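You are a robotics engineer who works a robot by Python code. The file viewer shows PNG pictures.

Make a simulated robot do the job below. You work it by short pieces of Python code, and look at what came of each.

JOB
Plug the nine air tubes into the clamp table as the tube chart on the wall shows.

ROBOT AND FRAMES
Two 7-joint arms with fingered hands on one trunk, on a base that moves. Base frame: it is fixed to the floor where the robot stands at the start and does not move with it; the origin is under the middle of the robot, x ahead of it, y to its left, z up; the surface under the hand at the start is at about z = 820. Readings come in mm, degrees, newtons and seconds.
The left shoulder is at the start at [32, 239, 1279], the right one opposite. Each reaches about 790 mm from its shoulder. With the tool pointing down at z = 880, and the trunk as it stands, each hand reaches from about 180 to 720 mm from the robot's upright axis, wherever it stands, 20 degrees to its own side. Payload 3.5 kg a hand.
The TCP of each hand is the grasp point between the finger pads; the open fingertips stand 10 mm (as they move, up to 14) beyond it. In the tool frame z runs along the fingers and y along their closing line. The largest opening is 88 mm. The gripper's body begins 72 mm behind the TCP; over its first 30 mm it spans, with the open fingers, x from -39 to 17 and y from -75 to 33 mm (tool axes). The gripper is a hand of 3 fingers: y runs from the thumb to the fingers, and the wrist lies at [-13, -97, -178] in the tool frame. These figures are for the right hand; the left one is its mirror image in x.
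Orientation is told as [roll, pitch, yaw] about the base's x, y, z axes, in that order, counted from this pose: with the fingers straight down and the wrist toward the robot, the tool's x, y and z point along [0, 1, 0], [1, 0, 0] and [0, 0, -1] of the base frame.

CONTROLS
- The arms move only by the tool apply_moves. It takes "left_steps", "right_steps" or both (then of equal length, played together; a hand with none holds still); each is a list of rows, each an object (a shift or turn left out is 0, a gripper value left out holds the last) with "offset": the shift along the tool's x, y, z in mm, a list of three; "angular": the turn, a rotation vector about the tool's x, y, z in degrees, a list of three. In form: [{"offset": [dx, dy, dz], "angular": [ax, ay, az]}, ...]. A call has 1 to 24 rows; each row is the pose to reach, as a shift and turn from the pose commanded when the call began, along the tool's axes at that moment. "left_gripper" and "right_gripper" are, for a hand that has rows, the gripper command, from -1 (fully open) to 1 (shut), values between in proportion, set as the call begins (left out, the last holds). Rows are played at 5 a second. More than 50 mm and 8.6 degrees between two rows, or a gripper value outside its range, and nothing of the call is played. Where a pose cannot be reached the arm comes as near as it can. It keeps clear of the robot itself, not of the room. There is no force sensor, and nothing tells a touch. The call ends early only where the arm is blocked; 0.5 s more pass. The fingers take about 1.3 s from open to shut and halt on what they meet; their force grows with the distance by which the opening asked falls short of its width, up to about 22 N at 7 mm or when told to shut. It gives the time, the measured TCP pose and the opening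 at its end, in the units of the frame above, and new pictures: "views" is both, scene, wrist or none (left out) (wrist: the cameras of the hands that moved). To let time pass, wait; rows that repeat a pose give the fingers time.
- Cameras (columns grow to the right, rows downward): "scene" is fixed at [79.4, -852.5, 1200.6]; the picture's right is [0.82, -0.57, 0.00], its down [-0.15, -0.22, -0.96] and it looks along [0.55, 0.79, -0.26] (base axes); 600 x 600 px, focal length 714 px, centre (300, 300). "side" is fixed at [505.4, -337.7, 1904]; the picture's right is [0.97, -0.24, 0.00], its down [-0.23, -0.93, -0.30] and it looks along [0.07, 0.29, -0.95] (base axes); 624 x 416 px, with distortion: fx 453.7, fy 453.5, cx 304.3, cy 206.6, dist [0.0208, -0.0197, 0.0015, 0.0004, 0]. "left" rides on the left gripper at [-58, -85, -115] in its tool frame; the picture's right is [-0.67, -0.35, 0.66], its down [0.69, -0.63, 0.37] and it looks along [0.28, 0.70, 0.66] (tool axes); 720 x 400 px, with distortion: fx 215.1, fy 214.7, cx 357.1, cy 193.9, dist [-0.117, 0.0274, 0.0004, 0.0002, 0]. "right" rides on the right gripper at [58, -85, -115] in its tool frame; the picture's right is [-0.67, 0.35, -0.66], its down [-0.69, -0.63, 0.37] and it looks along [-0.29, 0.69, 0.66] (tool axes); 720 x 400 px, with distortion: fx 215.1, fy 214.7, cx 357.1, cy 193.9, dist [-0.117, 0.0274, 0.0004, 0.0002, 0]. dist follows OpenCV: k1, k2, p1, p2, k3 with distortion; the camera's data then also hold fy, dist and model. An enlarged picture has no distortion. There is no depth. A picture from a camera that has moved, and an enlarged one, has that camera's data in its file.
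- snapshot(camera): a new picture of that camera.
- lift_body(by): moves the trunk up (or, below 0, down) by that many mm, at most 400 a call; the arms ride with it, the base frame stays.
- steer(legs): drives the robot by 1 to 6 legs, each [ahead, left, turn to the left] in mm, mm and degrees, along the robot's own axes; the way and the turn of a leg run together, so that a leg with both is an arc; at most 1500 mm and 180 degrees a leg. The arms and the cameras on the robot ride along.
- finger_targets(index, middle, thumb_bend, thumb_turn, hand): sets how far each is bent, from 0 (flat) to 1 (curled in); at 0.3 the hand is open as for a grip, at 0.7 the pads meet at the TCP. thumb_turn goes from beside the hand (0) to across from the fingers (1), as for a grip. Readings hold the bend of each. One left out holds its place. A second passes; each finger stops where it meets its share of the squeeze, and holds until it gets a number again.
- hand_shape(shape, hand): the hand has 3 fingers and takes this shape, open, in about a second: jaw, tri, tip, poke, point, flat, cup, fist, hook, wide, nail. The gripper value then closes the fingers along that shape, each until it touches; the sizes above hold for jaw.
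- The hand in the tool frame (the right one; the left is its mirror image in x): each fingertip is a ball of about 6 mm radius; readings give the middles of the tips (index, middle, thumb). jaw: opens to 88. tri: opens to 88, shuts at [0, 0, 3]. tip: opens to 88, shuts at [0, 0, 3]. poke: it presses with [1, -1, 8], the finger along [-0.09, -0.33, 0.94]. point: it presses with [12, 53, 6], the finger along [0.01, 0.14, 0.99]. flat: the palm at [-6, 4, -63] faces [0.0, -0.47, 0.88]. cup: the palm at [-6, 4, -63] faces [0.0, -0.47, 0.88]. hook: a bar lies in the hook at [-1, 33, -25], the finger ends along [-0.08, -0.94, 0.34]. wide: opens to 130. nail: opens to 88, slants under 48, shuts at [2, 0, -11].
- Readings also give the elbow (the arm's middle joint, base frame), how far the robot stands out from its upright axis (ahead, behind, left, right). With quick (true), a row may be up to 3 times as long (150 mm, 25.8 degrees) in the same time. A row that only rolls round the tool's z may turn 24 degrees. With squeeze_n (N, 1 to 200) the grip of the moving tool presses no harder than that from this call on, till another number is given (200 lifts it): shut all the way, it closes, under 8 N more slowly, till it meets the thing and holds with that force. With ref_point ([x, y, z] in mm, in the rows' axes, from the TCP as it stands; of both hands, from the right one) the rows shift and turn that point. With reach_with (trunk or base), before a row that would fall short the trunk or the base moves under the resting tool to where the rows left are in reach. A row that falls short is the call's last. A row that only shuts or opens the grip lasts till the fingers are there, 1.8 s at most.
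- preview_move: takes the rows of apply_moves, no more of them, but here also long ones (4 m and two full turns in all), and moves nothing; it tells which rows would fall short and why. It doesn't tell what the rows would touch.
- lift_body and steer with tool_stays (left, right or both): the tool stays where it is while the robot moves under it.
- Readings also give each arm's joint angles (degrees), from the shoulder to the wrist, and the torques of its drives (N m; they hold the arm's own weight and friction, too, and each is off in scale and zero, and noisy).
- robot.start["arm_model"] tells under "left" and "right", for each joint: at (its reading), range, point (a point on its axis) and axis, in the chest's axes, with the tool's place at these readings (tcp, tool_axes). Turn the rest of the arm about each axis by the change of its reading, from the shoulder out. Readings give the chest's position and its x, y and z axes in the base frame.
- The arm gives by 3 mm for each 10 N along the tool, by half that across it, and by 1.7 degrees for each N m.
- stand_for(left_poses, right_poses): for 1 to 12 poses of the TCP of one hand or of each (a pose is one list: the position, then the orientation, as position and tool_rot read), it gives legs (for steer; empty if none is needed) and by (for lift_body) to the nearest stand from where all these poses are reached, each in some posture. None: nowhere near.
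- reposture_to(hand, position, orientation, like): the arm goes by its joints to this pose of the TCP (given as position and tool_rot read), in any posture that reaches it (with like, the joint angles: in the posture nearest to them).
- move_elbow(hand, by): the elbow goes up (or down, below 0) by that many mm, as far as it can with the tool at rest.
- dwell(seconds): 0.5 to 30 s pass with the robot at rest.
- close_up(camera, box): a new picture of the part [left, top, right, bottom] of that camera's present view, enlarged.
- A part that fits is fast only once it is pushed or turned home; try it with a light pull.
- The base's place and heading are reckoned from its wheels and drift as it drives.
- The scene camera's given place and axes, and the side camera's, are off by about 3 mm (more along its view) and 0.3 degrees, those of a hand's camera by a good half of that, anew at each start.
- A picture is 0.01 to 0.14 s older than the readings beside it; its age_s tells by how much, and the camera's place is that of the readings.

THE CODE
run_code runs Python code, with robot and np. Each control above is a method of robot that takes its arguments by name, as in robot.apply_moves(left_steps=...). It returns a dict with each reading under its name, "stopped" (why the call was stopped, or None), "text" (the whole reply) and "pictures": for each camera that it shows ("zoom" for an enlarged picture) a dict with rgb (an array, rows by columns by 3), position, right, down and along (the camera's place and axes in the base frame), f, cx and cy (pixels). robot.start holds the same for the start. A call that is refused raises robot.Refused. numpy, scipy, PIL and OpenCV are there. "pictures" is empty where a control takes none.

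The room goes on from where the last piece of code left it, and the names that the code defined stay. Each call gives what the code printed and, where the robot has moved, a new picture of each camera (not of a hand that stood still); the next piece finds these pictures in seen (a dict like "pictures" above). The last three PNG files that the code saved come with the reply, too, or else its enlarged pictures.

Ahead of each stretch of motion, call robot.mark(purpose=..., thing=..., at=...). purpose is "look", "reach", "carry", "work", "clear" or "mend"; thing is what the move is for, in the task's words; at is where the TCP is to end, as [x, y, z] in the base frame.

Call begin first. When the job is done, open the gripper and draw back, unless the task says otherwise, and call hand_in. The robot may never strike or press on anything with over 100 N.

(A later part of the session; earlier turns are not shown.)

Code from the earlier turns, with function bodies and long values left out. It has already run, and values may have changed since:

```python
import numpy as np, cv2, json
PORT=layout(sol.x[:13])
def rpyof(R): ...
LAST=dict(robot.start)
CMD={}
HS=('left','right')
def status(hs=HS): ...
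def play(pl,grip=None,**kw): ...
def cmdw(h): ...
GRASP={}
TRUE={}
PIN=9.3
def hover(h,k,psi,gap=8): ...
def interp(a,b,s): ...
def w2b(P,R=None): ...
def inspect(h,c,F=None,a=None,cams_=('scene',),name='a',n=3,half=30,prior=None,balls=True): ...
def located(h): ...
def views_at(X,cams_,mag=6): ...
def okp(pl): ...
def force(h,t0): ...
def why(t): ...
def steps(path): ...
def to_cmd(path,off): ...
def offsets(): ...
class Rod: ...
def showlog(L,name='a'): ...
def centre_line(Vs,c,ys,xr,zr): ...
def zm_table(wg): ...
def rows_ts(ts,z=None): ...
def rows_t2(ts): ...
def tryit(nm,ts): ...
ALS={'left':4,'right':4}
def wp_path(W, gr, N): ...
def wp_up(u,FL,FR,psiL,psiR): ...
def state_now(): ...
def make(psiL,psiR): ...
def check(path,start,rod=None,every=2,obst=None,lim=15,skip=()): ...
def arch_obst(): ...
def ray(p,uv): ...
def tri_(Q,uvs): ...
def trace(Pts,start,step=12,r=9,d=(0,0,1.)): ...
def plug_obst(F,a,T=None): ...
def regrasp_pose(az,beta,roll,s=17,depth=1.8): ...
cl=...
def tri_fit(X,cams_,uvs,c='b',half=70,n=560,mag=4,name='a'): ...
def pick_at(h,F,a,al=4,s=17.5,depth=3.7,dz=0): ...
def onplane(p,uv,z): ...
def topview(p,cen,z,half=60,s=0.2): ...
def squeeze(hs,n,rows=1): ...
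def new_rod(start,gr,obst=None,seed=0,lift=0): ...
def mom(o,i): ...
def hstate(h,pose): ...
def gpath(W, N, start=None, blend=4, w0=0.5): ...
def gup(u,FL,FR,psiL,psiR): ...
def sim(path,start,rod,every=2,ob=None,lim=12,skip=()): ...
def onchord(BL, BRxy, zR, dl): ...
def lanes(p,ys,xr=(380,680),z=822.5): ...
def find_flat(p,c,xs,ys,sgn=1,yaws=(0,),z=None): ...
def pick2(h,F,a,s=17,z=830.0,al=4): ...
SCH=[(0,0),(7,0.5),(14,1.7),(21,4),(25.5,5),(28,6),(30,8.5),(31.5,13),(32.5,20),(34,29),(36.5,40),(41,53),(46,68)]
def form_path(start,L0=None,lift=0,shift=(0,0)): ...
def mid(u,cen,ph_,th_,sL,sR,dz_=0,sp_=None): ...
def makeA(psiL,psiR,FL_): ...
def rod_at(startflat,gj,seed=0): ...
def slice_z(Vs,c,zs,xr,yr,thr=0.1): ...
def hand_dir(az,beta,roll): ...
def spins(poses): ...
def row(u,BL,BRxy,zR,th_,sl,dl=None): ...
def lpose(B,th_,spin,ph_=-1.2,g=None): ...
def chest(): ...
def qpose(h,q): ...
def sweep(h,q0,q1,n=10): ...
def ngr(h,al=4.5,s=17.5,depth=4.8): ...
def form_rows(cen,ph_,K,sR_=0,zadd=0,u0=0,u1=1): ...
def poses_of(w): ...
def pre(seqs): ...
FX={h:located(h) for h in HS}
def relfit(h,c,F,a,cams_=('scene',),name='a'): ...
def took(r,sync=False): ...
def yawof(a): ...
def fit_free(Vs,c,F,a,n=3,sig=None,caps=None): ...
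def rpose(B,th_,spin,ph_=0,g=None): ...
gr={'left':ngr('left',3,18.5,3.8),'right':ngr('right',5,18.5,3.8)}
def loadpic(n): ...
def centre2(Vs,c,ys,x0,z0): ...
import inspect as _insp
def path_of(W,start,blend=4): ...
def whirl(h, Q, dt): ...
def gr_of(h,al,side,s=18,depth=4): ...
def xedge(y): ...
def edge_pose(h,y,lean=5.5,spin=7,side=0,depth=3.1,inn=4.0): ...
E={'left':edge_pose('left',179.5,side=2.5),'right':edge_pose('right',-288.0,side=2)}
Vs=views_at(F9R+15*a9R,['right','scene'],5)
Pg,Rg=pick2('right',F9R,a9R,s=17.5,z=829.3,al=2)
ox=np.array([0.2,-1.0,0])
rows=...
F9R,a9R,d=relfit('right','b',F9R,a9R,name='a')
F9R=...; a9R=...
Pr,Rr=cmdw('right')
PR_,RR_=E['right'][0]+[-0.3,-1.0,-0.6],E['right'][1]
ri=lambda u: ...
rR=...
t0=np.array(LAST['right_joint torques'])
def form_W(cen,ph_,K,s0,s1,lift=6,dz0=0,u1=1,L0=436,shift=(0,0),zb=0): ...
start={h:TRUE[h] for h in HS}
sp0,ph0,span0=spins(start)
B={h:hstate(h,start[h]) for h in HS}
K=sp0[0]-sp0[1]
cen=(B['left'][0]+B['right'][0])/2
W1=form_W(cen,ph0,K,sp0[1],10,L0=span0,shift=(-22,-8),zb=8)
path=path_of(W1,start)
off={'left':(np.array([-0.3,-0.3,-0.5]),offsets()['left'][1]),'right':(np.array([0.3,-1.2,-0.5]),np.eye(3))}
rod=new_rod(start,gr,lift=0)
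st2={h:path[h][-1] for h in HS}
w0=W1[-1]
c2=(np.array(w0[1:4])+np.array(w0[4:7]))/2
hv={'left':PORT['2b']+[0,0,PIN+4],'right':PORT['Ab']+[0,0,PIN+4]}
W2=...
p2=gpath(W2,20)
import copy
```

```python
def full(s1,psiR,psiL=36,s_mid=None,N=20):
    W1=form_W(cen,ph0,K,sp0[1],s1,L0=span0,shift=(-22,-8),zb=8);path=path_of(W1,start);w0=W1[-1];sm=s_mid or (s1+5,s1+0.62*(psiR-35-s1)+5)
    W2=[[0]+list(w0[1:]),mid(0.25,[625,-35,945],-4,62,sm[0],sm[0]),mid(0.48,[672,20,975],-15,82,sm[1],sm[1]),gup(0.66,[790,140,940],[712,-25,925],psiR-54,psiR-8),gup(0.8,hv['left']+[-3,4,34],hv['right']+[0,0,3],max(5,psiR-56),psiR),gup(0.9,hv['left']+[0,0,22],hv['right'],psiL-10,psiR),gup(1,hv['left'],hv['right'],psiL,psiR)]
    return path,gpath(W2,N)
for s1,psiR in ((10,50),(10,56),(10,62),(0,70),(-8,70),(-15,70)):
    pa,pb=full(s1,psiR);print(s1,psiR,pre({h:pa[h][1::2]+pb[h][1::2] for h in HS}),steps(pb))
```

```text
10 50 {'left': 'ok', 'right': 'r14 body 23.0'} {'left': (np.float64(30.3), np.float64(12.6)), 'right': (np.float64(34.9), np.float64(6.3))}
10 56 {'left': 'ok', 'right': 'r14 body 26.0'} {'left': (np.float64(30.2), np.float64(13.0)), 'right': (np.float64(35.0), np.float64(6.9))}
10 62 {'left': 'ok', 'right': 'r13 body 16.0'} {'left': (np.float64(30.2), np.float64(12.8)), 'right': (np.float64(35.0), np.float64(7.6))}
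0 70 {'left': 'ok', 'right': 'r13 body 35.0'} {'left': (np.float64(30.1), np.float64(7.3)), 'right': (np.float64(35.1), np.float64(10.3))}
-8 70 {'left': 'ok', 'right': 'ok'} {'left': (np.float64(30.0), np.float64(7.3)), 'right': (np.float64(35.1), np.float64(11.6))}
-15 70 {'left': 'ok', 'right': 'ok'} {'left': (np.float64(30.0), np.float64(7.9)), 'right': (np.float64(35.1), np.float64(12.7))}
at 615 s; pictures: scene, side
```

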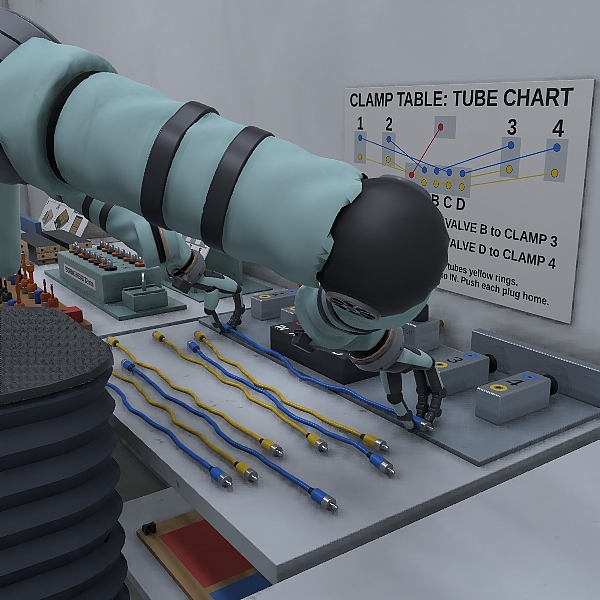

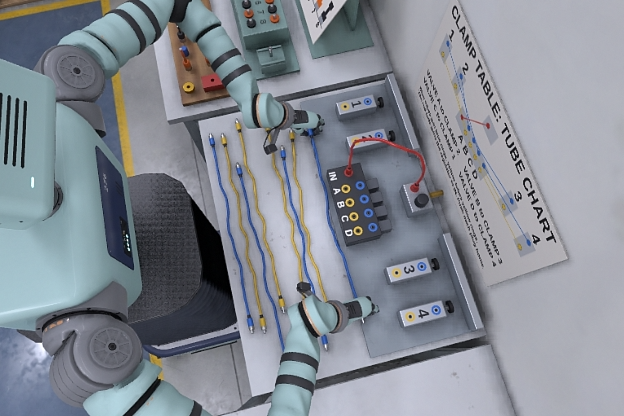

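```python
W1=form_W(cen,ph0,K,sp0[1],-12,L0=span0,shift=(-22,-8),zb=8);path=path_of(W1,start)
path={h:[(P+[0,0,e],R) for (P,R),e in zip(path[h],[1.5,2,2,1]+[0]*20)] for h in HS}
pc=to_cmd(path,off);pc={h:[(CMD[h][0]*0.3+0.7*w2b(start[h][0]+off[h][0]+[0,0,1.5]),CMD[h][1])]+pc[h] for h in HS}
print(steps({h:[CMD[h]]+pc[h] for h in HS}),okp(pc)[1][:60])
robot.mark(purpose='carry',thing='blue tube for valve A and clamp 2',at=[float(v) for v in hover('right','Ab',70,4)[0]])
play(pc,squeeze_n=10);status()
print(LAST['left_fingertips'],LAST['right_fingertips'])
FL,aL=inspect('left','b',name='a');FR,aR=inspect('right','b',name='b')
```

```text
{'left': (np.float64(9.7), np.float64(7.2)), 'right': (np.float64(7.2), np.float64(7.5))} every row is in reach
t 618.4 stopped None base [159.8, -41.2, -0.0] chest [157.4, -42.8, 1210.1]
  left [624.6, 135.6, 861.0] [-41.5, 7.1, -10.8] open 7.6 q [81.9, 64.2, -119.6, 99.1, 65.7, 10.4, 73.7] elbow [434.3, 401.5, 1220.6] cmd [624.59 135.49 859.71] [-41.27   7.13 -10.91]
  right [624.4, -258.4, 860.7] [41.7, 6.4, 10.4] open 9.3 q [87.2, 64.7, -131.2, 97.0, 62.3, 21.5, 73.5] elbow [433.0, -485.1, 1241.1] cmd [ 623.62 -259.13  860.7 ] [41.82  6.4  10.47]
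[[-4.8, 10.0, 2.3], [9.4, 8.8, 2.4], [0.2, -11.2, 3.3]] [[4.3, 10.7, 2.0], [-9.3, 10.2, 2.8], [-1.6, -8.6, 1.5]]
  pnp left 17 d [ 0.37  0.46 -0.24  0.01  0.07 -0.14] rms 0.34
  left score 45/64 {'left': 27, 'scene': 37} off [ 0.02  0.05  0.04 -0.05] sd [0.17 0.19 0.2  0.12 0.15]
    F [624.33 144.72 844.56] a [ 0.02 -0.69  0.72] | s at TCP 17.4 yz [-0.66  4.36] alpha 6.1 side 3.3
  pnp right 16 d [-0.6   1.4  -0.76  0.1  -0.03 -0.04] rms 0.32
  right score 45/49 {'right': 26, 'scene': 23} off [-0.03  0.03  0.03 -0.03] sd [0.29 0.31 0.33 0.2  0.27]
    F [ 624.84 -267.09  843.32] a [-0.01  0.72  0.69] | s at TCP 17.8 yz [1.33 4.96] alpha 2.8 side 2.2
at 619 s; pictures: scene, right, left, side, a.png, b.png
```

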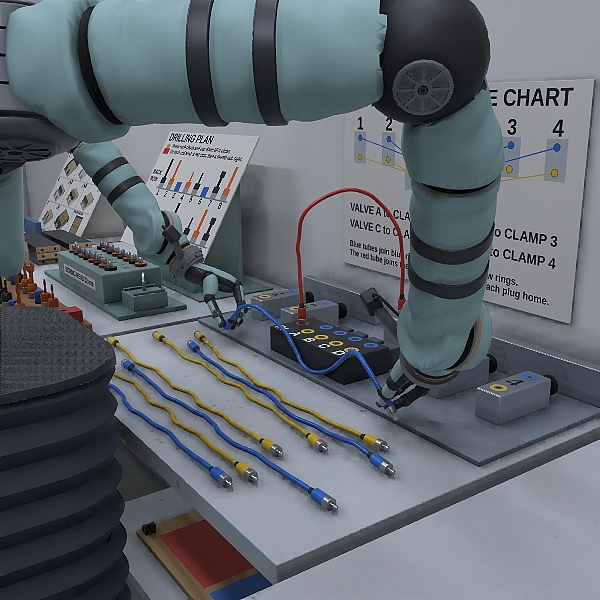

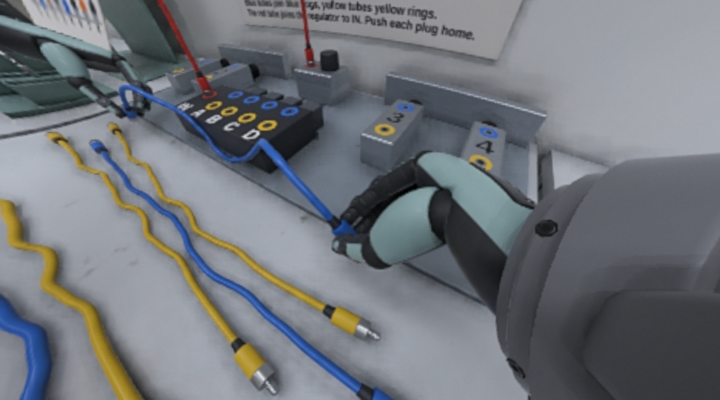

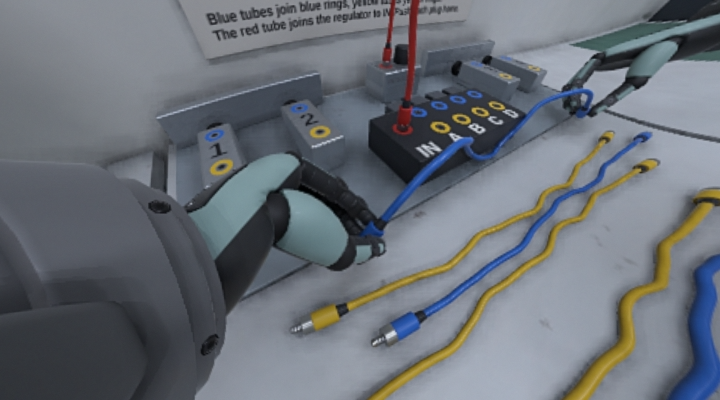

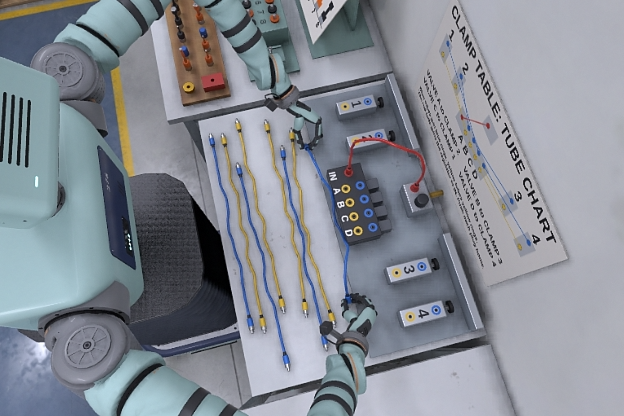

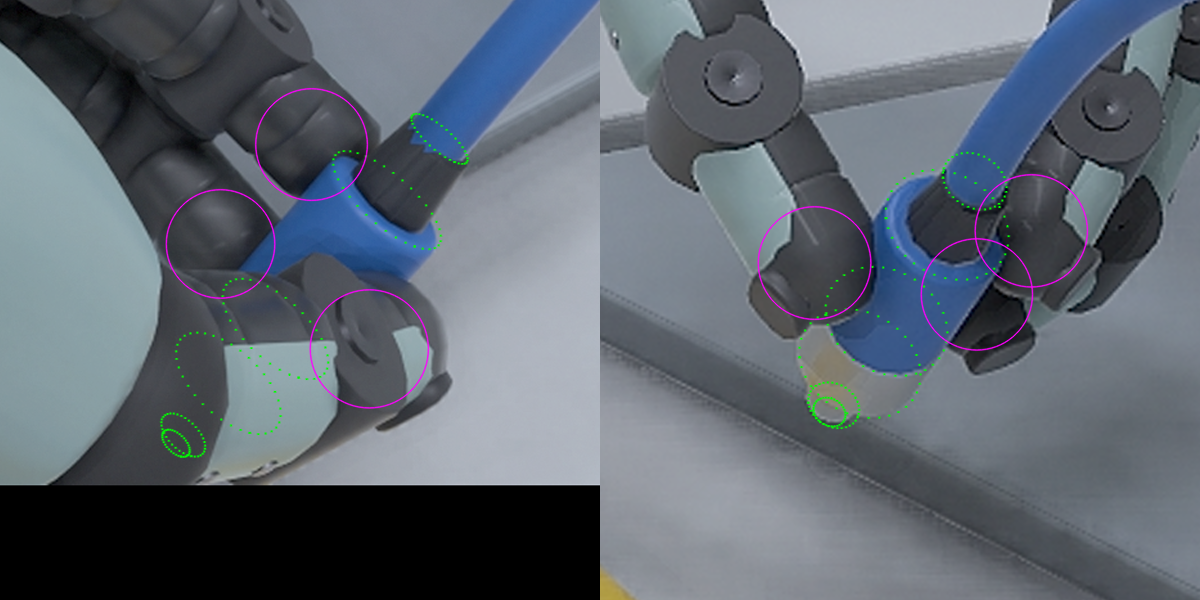

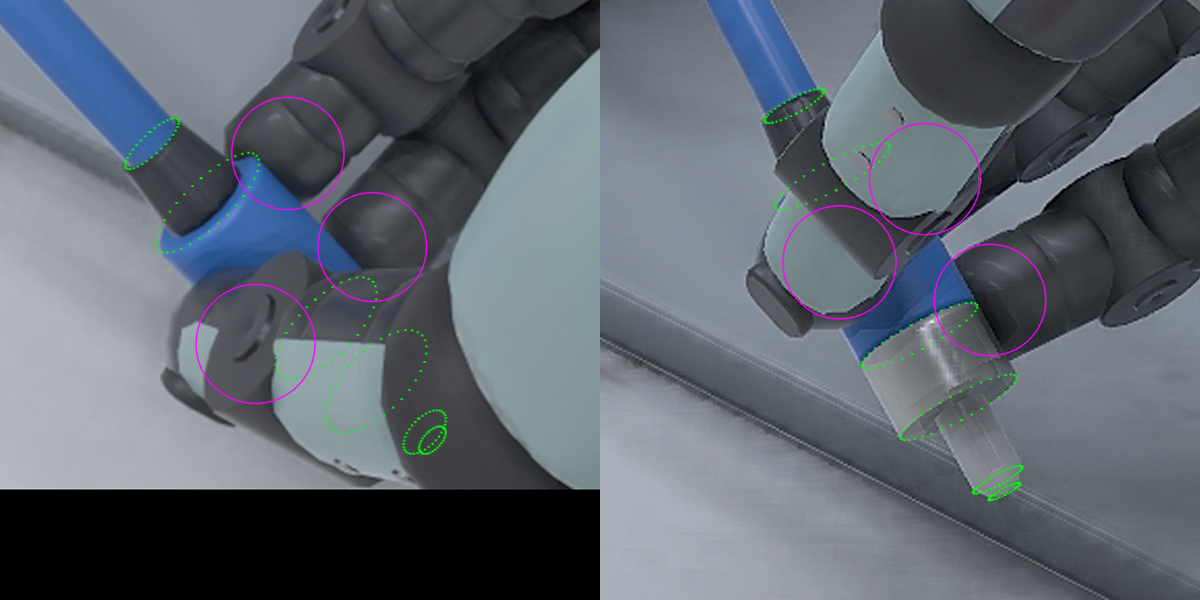

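```python
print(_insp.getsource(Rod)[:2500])
pts=None
FX['left']=located('left');FX['right']=located('right');Vs=views_at(np.array([630,-60,860.]),['scene','side','left','right'],2.2)
cl=centre_line(Vs[:2],'b',np.arange(-220,120,20.),(605,665),(826,915));print(cl.round(0).tolist())
```

```text
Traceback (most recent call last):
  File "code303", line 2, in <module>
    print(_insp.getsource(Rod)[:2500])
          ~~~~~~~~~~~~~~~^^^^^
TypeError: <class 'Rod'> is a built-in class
at 619 s; pictures: none, as the robot has not moved
```

```python
Vs=views_at(np.array([630,-60,860.]),['scene','side'],2.0)
cl=centre_line(Vs,'b',np.arange(-220,120,20.),(605,665),(826,915));print(cl.round(0).tolist())
```

```text
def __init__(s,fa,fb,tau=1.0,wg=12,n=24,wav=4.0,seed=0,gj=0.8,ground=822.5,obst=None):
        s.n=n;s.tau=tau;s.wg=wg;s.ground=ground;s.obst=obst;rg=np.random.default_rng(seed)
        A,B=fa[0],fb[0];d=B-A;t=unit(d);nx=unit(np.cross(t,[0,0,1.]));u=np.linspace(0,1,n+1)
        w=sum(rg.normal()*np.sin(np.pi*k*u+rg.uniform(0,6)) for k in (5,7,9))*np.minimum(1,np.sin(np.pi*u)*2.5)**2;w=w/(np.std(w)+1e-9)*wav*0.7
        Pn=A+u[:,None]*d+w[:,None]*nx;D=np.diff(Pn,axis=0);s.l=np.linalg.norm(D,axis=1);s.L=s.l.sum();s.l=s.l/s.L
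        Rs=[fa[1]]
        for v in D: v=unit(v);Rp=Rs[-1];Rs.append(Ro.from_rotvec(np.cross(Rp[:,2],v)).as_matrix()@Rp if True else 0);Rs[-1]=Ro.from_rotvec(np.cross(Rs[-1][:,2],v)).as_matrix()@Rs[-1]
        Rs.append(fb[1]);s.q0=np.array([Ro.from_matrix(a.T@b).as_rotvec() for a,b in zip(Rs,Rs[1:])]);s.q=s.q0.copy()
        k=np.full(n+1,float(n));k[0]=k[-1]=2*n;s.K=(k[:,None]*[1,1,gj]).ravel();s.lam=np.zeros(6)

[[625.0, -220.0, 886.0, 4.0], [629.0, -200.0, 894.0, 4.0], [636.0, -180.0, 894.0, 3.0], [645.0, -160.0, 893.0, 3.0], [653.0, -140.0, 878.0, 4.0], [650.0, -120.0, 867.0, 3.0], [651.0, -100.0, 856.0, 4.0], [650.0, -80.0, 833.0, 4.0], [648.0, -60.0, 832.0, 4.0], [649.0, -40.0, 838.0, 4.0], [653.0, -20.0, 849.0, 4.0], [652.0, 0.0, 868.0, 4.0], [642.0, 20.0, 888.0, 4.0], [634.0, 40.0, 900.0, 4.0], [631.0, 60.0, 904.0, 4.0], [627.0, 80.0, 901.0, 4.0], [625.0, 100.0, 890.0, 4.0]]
at 619 s; pictures: 4104_zoom.png, 4105_zoom.png
```

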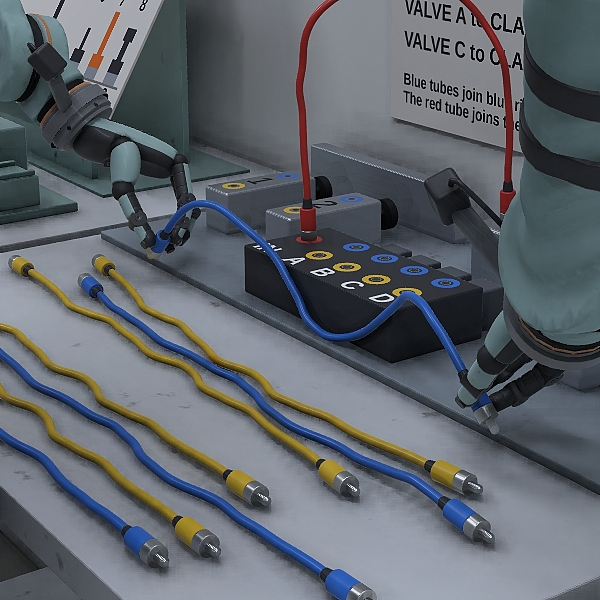

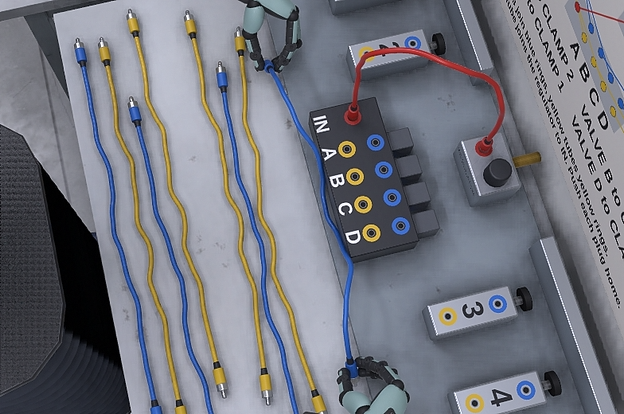

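```python
for h in HS: gr[h]=GRASP[h]
start={h:TRUE[h] for h in HS};B={h:hstate(h,start[h]) for h in HS};off=offsets();print({h:off[h][0] for h in HS})
E={'left':edge_pose('left',180.0,lean=5.5,spin=11.5,side=2.5,depth=2.1,inn=3.5),'right':edge_pose('right',-287.5,lean=6.5,spin=11.5,side=2.2,depth=2.1,inn=2.5)}
BE={h:hstate(h,E[h])[0] for h in HS};sp_now=np.linalg.norm((B['left'][0]-B['right'][0])[:2]);spE=np.linalg.norm((BE['left']-BE['right'])[:2]);print(sp_now,spE)
fr=[0.08,0.2,0.34,0.48,0.62,0.76,0.9,1.0];dls=[56,38,21,10,5,2.5,1,0.3];path={h:[] for h in HS}
for u,dl in zip(fr,dls):
    k=(spE-dl-sp_now)/(spE-sp_now)
    for h in HS:
        R=interp((np.zeros(3),start[h][1]),(np.zeros(3),E[h][1]),u)[1];Bb=B[h][0]+k*(BE[h]-B[h][0]);Bb[0]=B[h][0][0]+(BE[h][0]-B[h][0][0])*min(1,u*1.15);a=R@gr[h][1]
        Bb[2]=max(832.8+43*a[2]+5,839.5 if u<1 else 837.5);path[h].append((Bb-R@(gr[h][0]+34*gr[h][1]),R))
for h in HS: path[h].append((E[h][0]+[0,0,2],E[h][1]))
off={'left':(np.array([-0.3,-0.2,-0.5]),np.eye(3)),'right':(np.array([0.2,-1.0,-0.5]),np.eye(3))}
pc=to_cmd(path,off);print(steps({h:[CMD[h]]+pc[h] for h in HS}),okp(pc)[1][:60])
robot.mark(purpose='mend',thing='blue tube: straighten it and seat its plugs in the fingertips again',at=[float(v) for v in E['right'][0]])
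play(pc);t0={h:np.array(LAST[h+'_joint torques']) for h in HS};print(LAST['left_opening'],LAST['right_opening'])
if min(LAST['left_opening'],LAST['right_opening'])>4:
    play(to_cmd({h:[(E[h][0]+[0,0,d],E[h][1]) for d in (-0.5,-3,-5,-6)] for h in HS},off),squeeze_n=5);print([force(h,t0[h]) for h in HS])
status();FL,aL=inspect('left','b',np.array([647.2,197.3,833.8]),np.array([0,-1.,0]),name='a');FR,aR=inspect('right','b',np.array([645.3,-305.5,833.8]),np.array([0,1.,0]),name='b')
```

```text
{'left': array([-0.42, -0.57, -1.08]), 'right': array([-0.21, -2.11,  0.75])}
363.85356765751226 435.17082604124215
{'left': (np.float64(11.9), np.float64(7.3)), 'right': (np.float64(8.6), np.float64(7.4))} every row is in reach
7.2 9.2
[array([ -2.4,   0.9, -10.5]), array([-2.8, -0.4, -5.3])]
t 622.7 stopped None base [159.8, -41.2, -0.0] chest [154.2, -41.6, 1207.3]
  left [644.2, 180.2, 835.5] [5.9, -11.9, -2.3] open 8.6 q [46.3, 58.3, -72.6, 112.1, 26.8, -74.8, 104.5] elbow [382.3, 414.9, 1093.3] cmd [645.03 180.3  829.91] [  6.01 -11.49  -2.44]
  right [643.3, -286.0, 835.3] [-7.2, -12.1, 2.3] open 10.1 q [43.4, 60.8, -70.1, 112.6, 25.7, -73.2, 102.1] elbow [367.3, -511.0, 1095.3] cmd [ 643.7  -287.54  829.9 ] [ -6.95 -11.49   2.36]
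  pnp left 2 d [ 0.92  0.36  0.33 -0.   -0.    0.01] rms 0.18
  left score 53/62 {'left': 28, 'scene': 34} off [ 0.13  0.16  0.02 -0.02] sd [0.47 0.72 0.34 0.18 0.13]
    F [645.98 197.81 833.69] a [ 0.01 -1.    0.  ] | s at TCP 17.8 yz [-0.72  1.63] alpha 5.5 side 3.0
  pnp right 1 d [ 0.03  0.34  0.06 -0.   -0.    0.01] rms 0.07
  right score 48/51 {'right': 28, 'scene': 23} off [ 0.09 -0.07 -0.    0.01] sd [0.44 0.44 0.32 0.31 0.23]
    F [ 645.66 -305.41  833.91] a [ 0.01  1.   -0.02] | s at TCP 18.9 yz [1.84 1.65] alpha 5.6 side 2.4
at 623 s; pictures: scene, right, left, side, a.png, b.png
```

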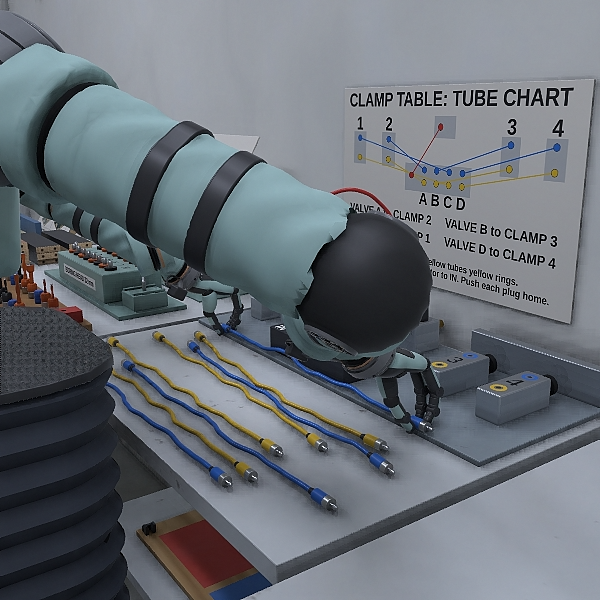

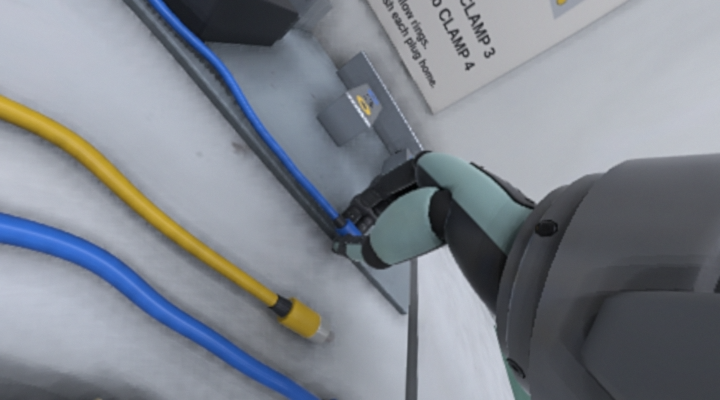

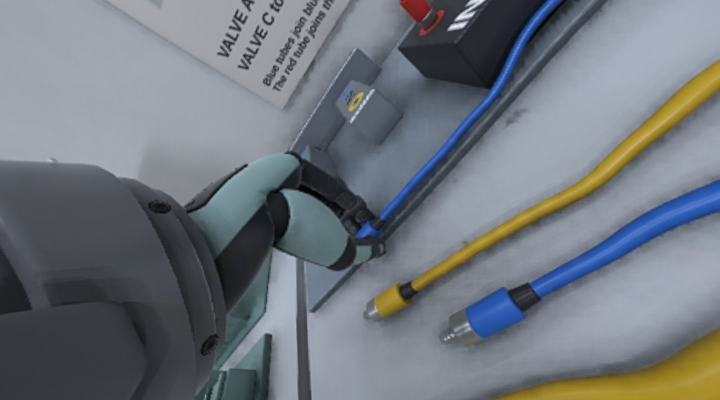

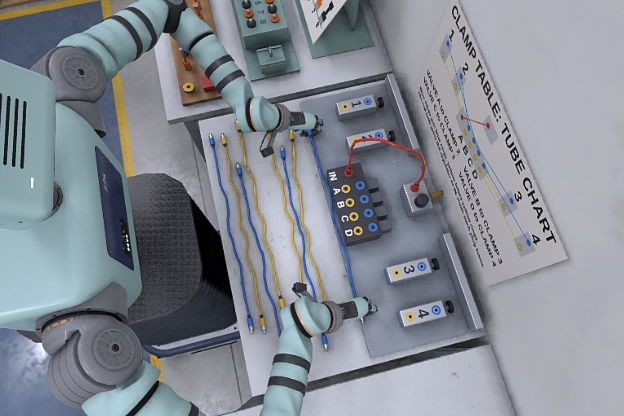

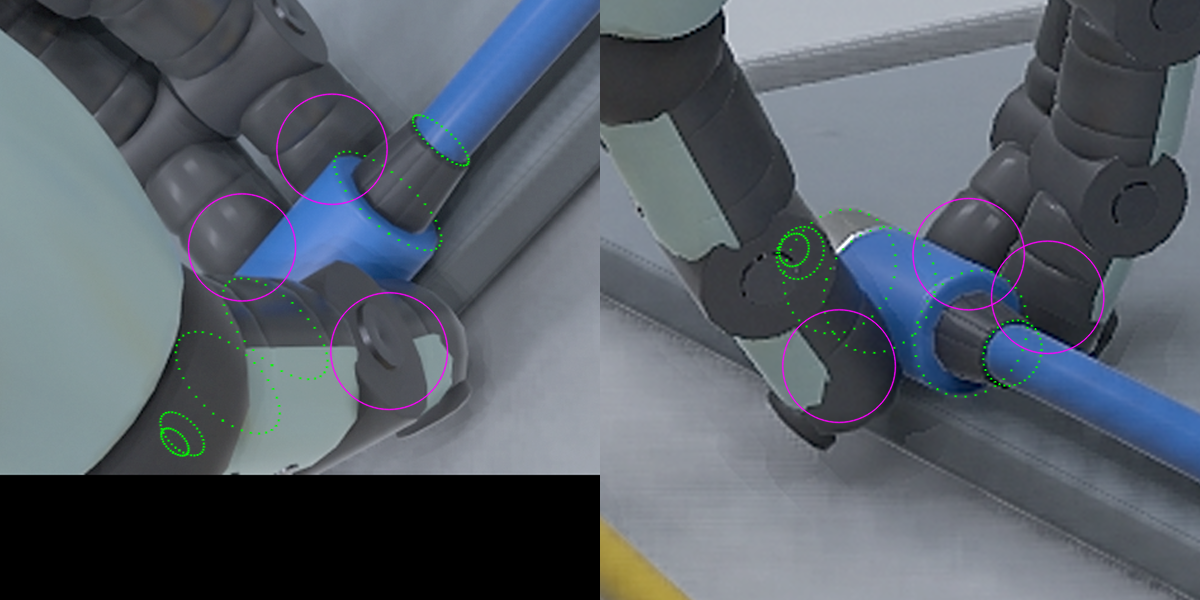

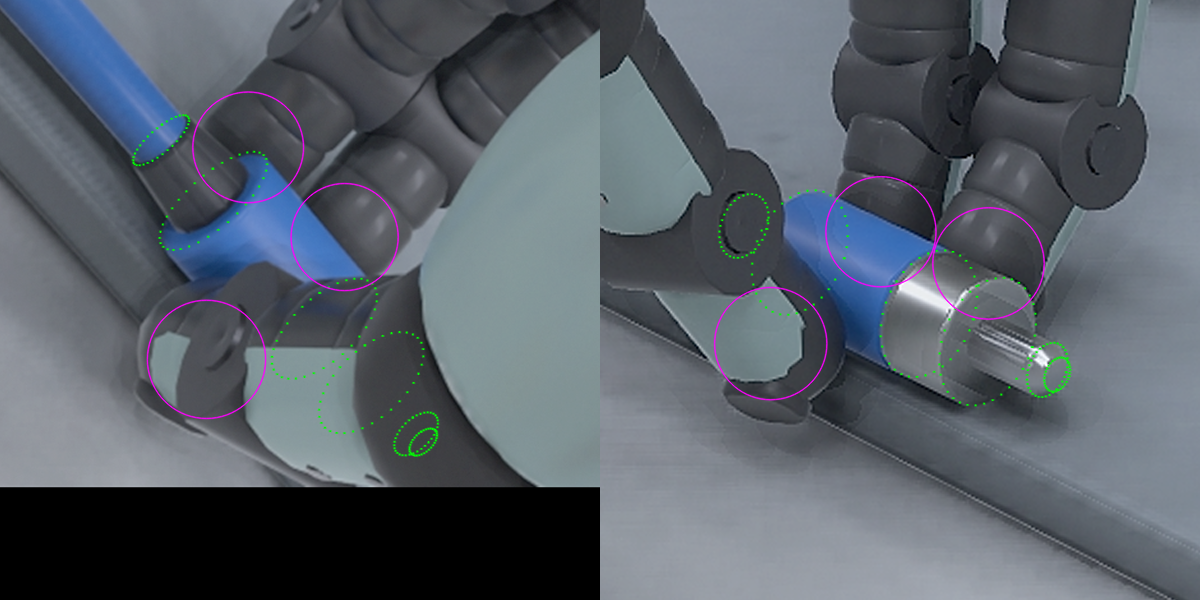

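```python
robot.mark(purpose='carry',thing='blue tube for valve A and clamp 2',at=[724.,-2.,900.])
play(to_cmd({h:[(E[h][0]+[0,0,d],E[h][1]) for d in (-2,1,3)] for h in HS},off))
status();FL,aL=inspect('left','b',name='a');FR,aR=inspect('right','b',name='b')
```

```text
t 623.7 stopped None base [159.7, -41.2, -0.0] chest [156.6, -42.1, 1208.5]
  left [644.6, 180.7, 839.8] [5.9, -11.4, -2.3] open 8.4 q [47.3, 59.2, -73.4, 113.4, 28.0, -75.6, 105.2] elbow [384.8, 419.0, 1097.4] cmd [645.03 180.3  838.91] [  6.01 -11.49  -2.44]
  right [642.9, -285.4, 837.8] [-7.2, -11.5, 2.3] open 10.1 q [43.8, 61.2, -69.9, 113.5, 27.1, -74.1, 101.9] elbow [372.0, -511.1, 1100.3] cmd [ 643.7  -287.54  838.9 ] [ -6.95 -11.49   2.36]
  pnp left 3 d [-0.17  0.21 -0.51  0.01  0.01 -0.01] rms 0.22
  left score 51/60 {'left': 27, 'scene': 33} off [ 0.1   0.08  0.01 -0.01] sd [0.47 0.71 0.34 0.21 0.15]
    F [645.61 198.02 835.63] a [ 0.   -1.    0.03] | s at TCP 17.6 yz [-0.69  2.6 ] alpha 7.3 side 2.9
  pnp right 1 d [ 0.15  0.46  0.64  0.   -0.01  0.01] rms 0.14
  right score 44/50 {'right': 27, 'scene': 23} off [-0.06  0.06 -0.   -0.01] sd [0.44 0.44 0.32 0.3  0.22]
    F [ 644.49 -304.51  835.94] a [ 0.04  1.   -0.03] | s at TCP 18.6 yz [1.2  2.91] alpha 4.7 side 4.1
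at 624 s; pictures: scene, right, left, side, a.png, b.png
```

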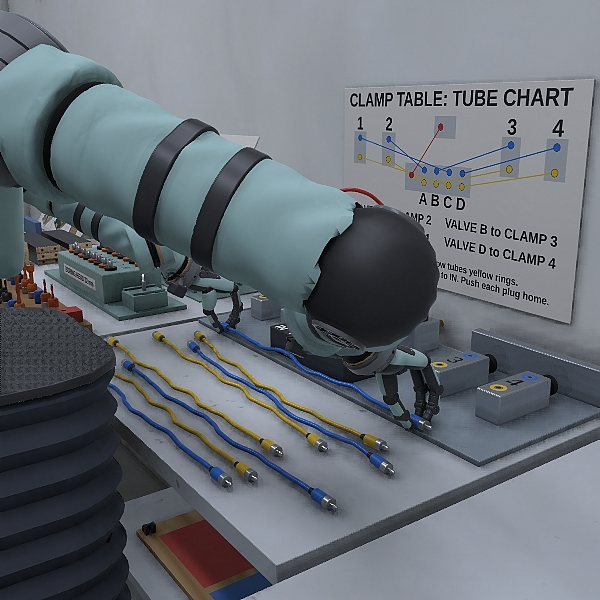

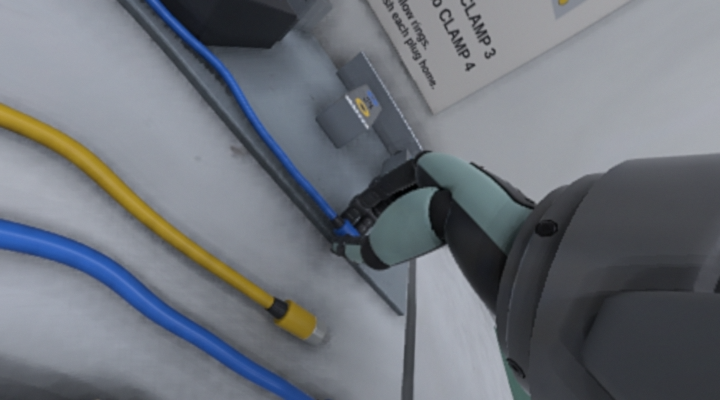

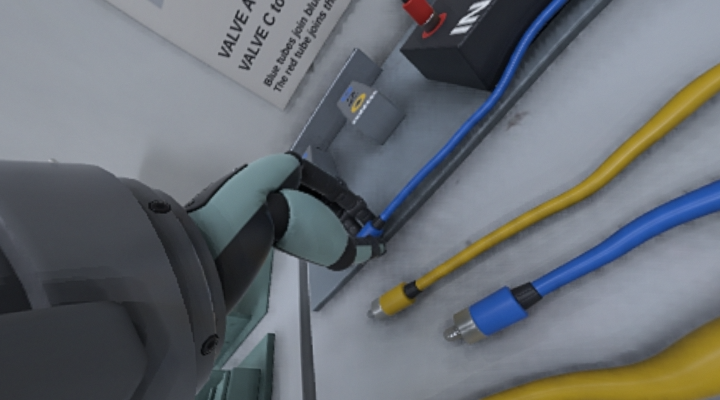

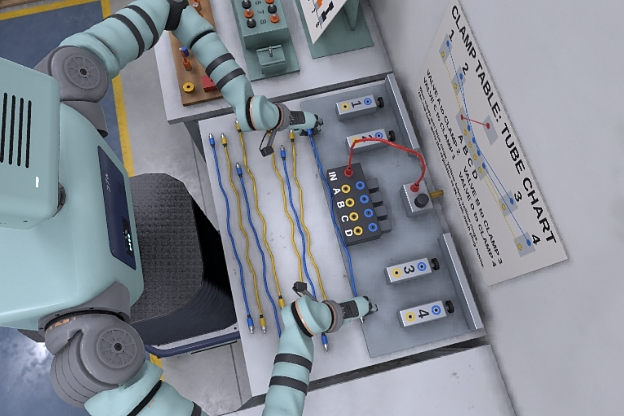

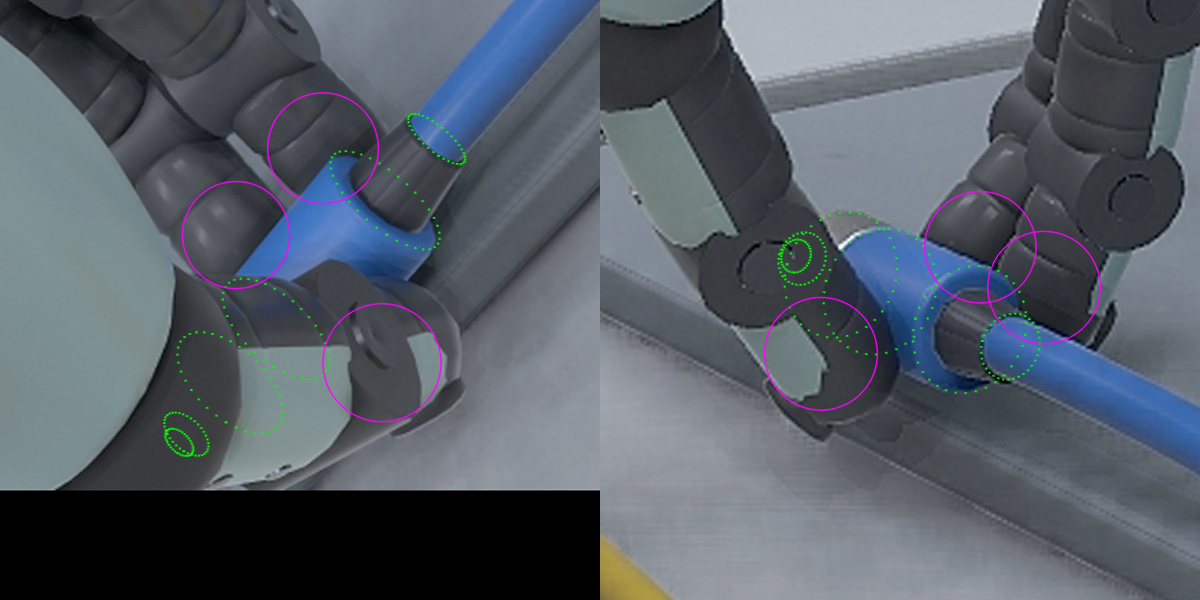

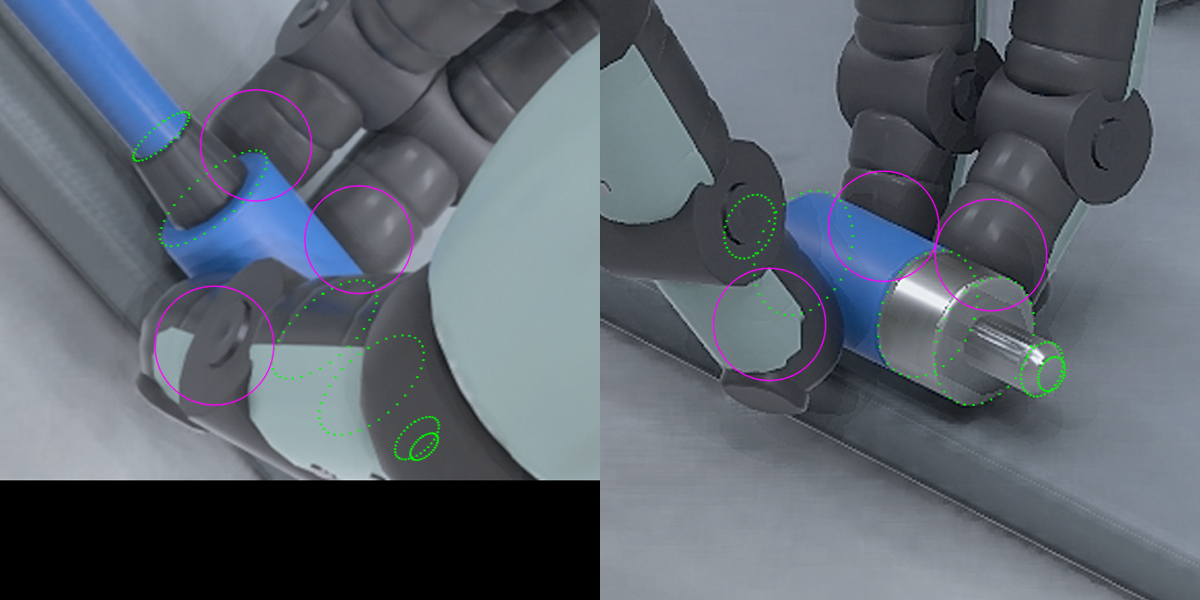

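```python
SCH_old=list(SCH);SCH=[(0,1.5),(7.5,1),(15,1.5),(22.5,2.8),(30,4.8),(36,7),(39,10),(40,15),(41,23),(42,34),(44,48),(47,66)]
for h in HS: gr[h]=GRASP[h];ALS[h]=np.degrees(np.arcsin(-GRASP[h][1][2]))
def form_W(cen,ph_,K,s0,s1,lift=6,dz0=0,L0=436.3,span0=436,shift=(0,0),zb=0):
    W=[];n=len(SCH)-1
    for i,(t,dl) in enumerate(SCH):
        u=i/n;z=max(826+0.35*t+1.5,824.8+43*np.sin(np.radians(t)))+zb+lift*min(1,i/2);z=max(z,cen[2]+min(i,3)*2.5) if i else cen[2];sR=s0+(s1-s0)*u;e=np.clip((i-0.5)/5.5,0,1);e=e*e*(3-2*e)
        W.append(mid(u,[cen[0]+shift[0]*e,cen[1]+shift[1]*u*u,z],ph_,t,K+sR,sR,dz0*max(0,1-i/5),L0-dl if i else span0))
    return W
start={h:TRUE[h] for h in HS};sp0,ph0,span0=spins(start);B={h:hstate(h,start[h]) for h in HS};print(sp0,ph0,span0)
K=sp0[0]-sp0[1];cen=(B['left'][0]+B['right'][0])/2
W1=form_W(cen,ph0,K,sp0[1],-12,span0=span0,shift=(-28,-8),zb=8);path=path_of(W1,start);off=offsets();print({h:off[h][0] for h in HS})
pc=to_cmd(path,off);print(steps({h:[CMD[h]]+pc[h] for h in HS}),okp(pc)[1][:60])
rod=new_rod(start,gr);rod.ground=830.4;r2=copy.deepcopy(rod);r2.wg=52;r2.tau=0.4
o=sim(path,start,rod,every=1);o=sim(path,start,r2,every=2)
```

```text
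[np.float64(11.312713418391363), np.float64(11.59725032034571)] 0.028402853831358932 434.59052817471905
{'left': array([ 0.54, -0.62, -0.49]), 'right': array([ 0.61, -2.62,  0.4 ])}
{'left': (np.float64(11.0), np.float64(7.3)), 'right': (np.float64(8.1), np.float64(8.3))} every row is in reach
0 L al -7.5 tw +0.3 sd +1.2 | R al -6.9 tw +0.3 sd -1.5 zmid 834 gap 81 [(4.4, 'middle', 'plate')] [(4.0, 'middle', 'plate')]
1 L al -8.5 tw +0.3 sd +1.0 | R al -8.1 tw +0.4 sd -1.2 zmid 849 gap 75 [(9.3, 'middle', 'plate')] [(9.2, 'middle', 'plate')]
2 L al-10.1 tw +0.4 sd +0.9 | R al-10.0 tw +0.5 sd -0.9 zmid 865 gap 74 [(11.2, 'middle', 'plate')] [(11.4, 'middle', 'plate')]
3 L al-13.4 tw +0.5 sd +0.7 | R al-13.7 tw +0.7 sd -0.4 zmid 879 gap 77 [] []
4 L al-15.5 tw +0.6 sd +0.2 | R al-15.5 tw +0.9 sd -0.0 zmid 887 gap 81 [] []
5 L al-12.7 tw +0.5 sd -0.4 | R al-12.7 tw +0.7 sd +0.4 zmid 893 gap 83 [] []
6 L al -7.7 tw +0.3 sd -0.5 | R al -7.7 tw +0.5 sd +0.4 zmid 902 gap 83 [] []
7 L al -4.4 tw +0.2 sd -0.4 | R al -4.4 tw +0.3 sd +0.3 zmid 917 gap 83 [] []
8 L al -1.9 tw +0.0 sd -0.3 | R al -1.9 tw +0.1 sd +0.1 zmid 934 gap 82 [] []
9 L al -0.6 tw -0.0 sd -0.2 | R al -0.6 tw -0.0 sd +0.1 zmid 951 gap 81 [] []
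10 L al +0.6 tw -0.2 sd -0.0 | R al +0.6 tw -0.2 sd -0.1 zmid 968 gap 80 [] []
13 L al -1.0 tw +0.1 sd -0.3 | R al -1.0 tw +0.1 sd +0.2 zmid 969 gap 79 [] []
1 L al-12.7 tw +0.4 sd +1.6 | R al-12.6 tw +0.6 sd -1.7 zmid 845 gap 77 [(9.3, 'middle', 'plate')] [(9.2, 'middle', 'plate')]
3 L al-15.3 tw +0.4 sd +0.7 | R al-15.8 tw +0.6 sd -0.5 zmid 869 gap 79 [] []
5 L al-12.5 tw +0.4 sd -0.3 | R al-12.5 tw +0.6 sd +0.2 zmid 884 gap 85 [] []
7 L al +0.2 tw +0.5 sd +2.3 | R al +0.3 tw +0.6 sd -2.6 zmid 906 gap 88 [] []
9 L al +0.7 tw +0.2 sd +3.4 | R al +0.7 tw +0.4 sd -3.5 zmid 942 gap 93 [] []
13 L al -1.8 tw -0.1 sd +2.1 | R al -1.7 tw +0.0 sd -2.3 zmid 965 gap 92 [] []
at 624 s; pictures: scene, side
```

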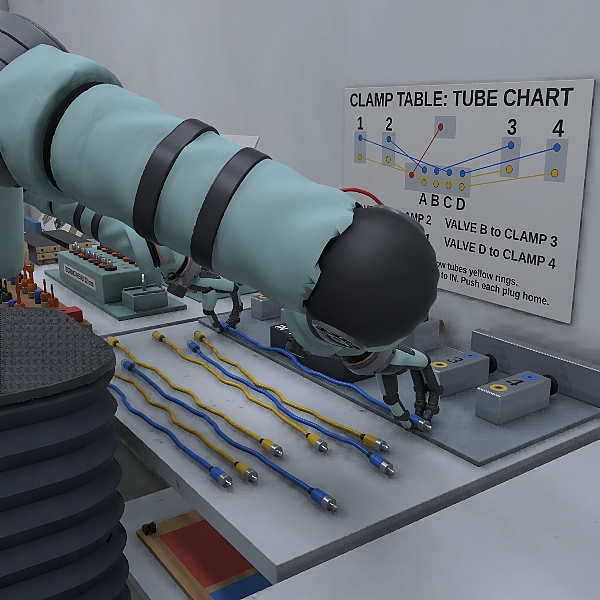

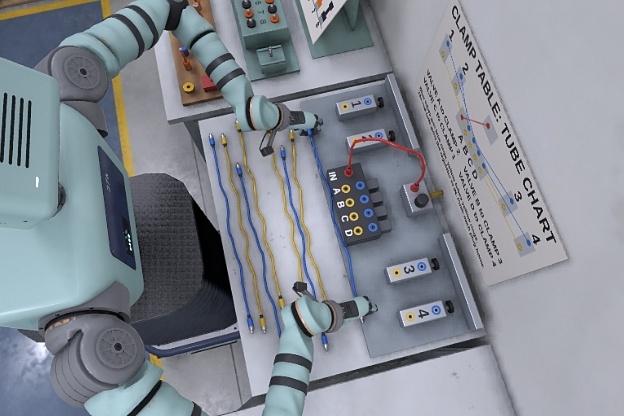

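```python
off['right']=(np.array([0.3,-1.9,0]),off['right'][1]);pc=to_cmd(path,off)
robot.mark(purpose='carry',thing='blue tube for valve A and clamp 2',at=[float(v) for v in hover('right','Ab',70,4)[0]])
play(pc,squeeze_n=10);status()
FL,aL=inspect('left','b',name='a');FR,aR=inspect('right','b',name='b')
```

```text
t 626.5 stopped None base [159.7, -41.2, -0.0] chest [157.1, -42.1, 1208.6]
  left [617.7, 137.1, 860.1] [-40.5, 6.0, -10.7] open 7.5 q [74.1, 67.8, -108.7, 101.7, 58.9, 3.2, 78.1] elbow [416.0, 419.3, 1199.5] cmd [618.21 136.64 860.12] [-40.53   6.07 -10.86]
  right [616.1, -257.7, 860.2] [43.2, 5.3, 11.9] open 8.4 q [78.1, 69.9, -118.0, 97.7, 42.3, 17.1, 88.6] elbow [409.8, -509.5, 1217.5] cmd [ 617.14 -260.31  861.7 ] [43.51  5.06 11.82]
  pnp left 14 d [ 0.68  1.29 -0.4   0.03  0.02 -0.03] rms 0.34
  left score 53/62 {'left': 26, 'scene': 36} off [ 0.03  0.06  0.04 -0.05] sd [0.18 0.19 0.2  0.12 0.13]
    F [617.67 148.29 844.35] a [ 0.04 -0.68  0.73] | s at TCP 17.7 yz [-0.7   2.56] alpha 8.2 side 5.3
  pnp right 12 d [ 0.34 -0.93  1.11  0.06 -0.08 -0.06] rms 0.37
  right score 46/50 {'right': 26, 'scene': 24} off [-0.06  0.04  0.07 -0.03] sd [0.31 0.33 0.34 0.22 0.29]
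    F [ 617.53 -269.78  845.52] a [-0.01  0.7   0.71] | s at TCP 18.2 yz [1.07 3.14] alpha 3.1 side 3.9
at 627 s; pictures: scene, right, left, side, a.png, b.png
```

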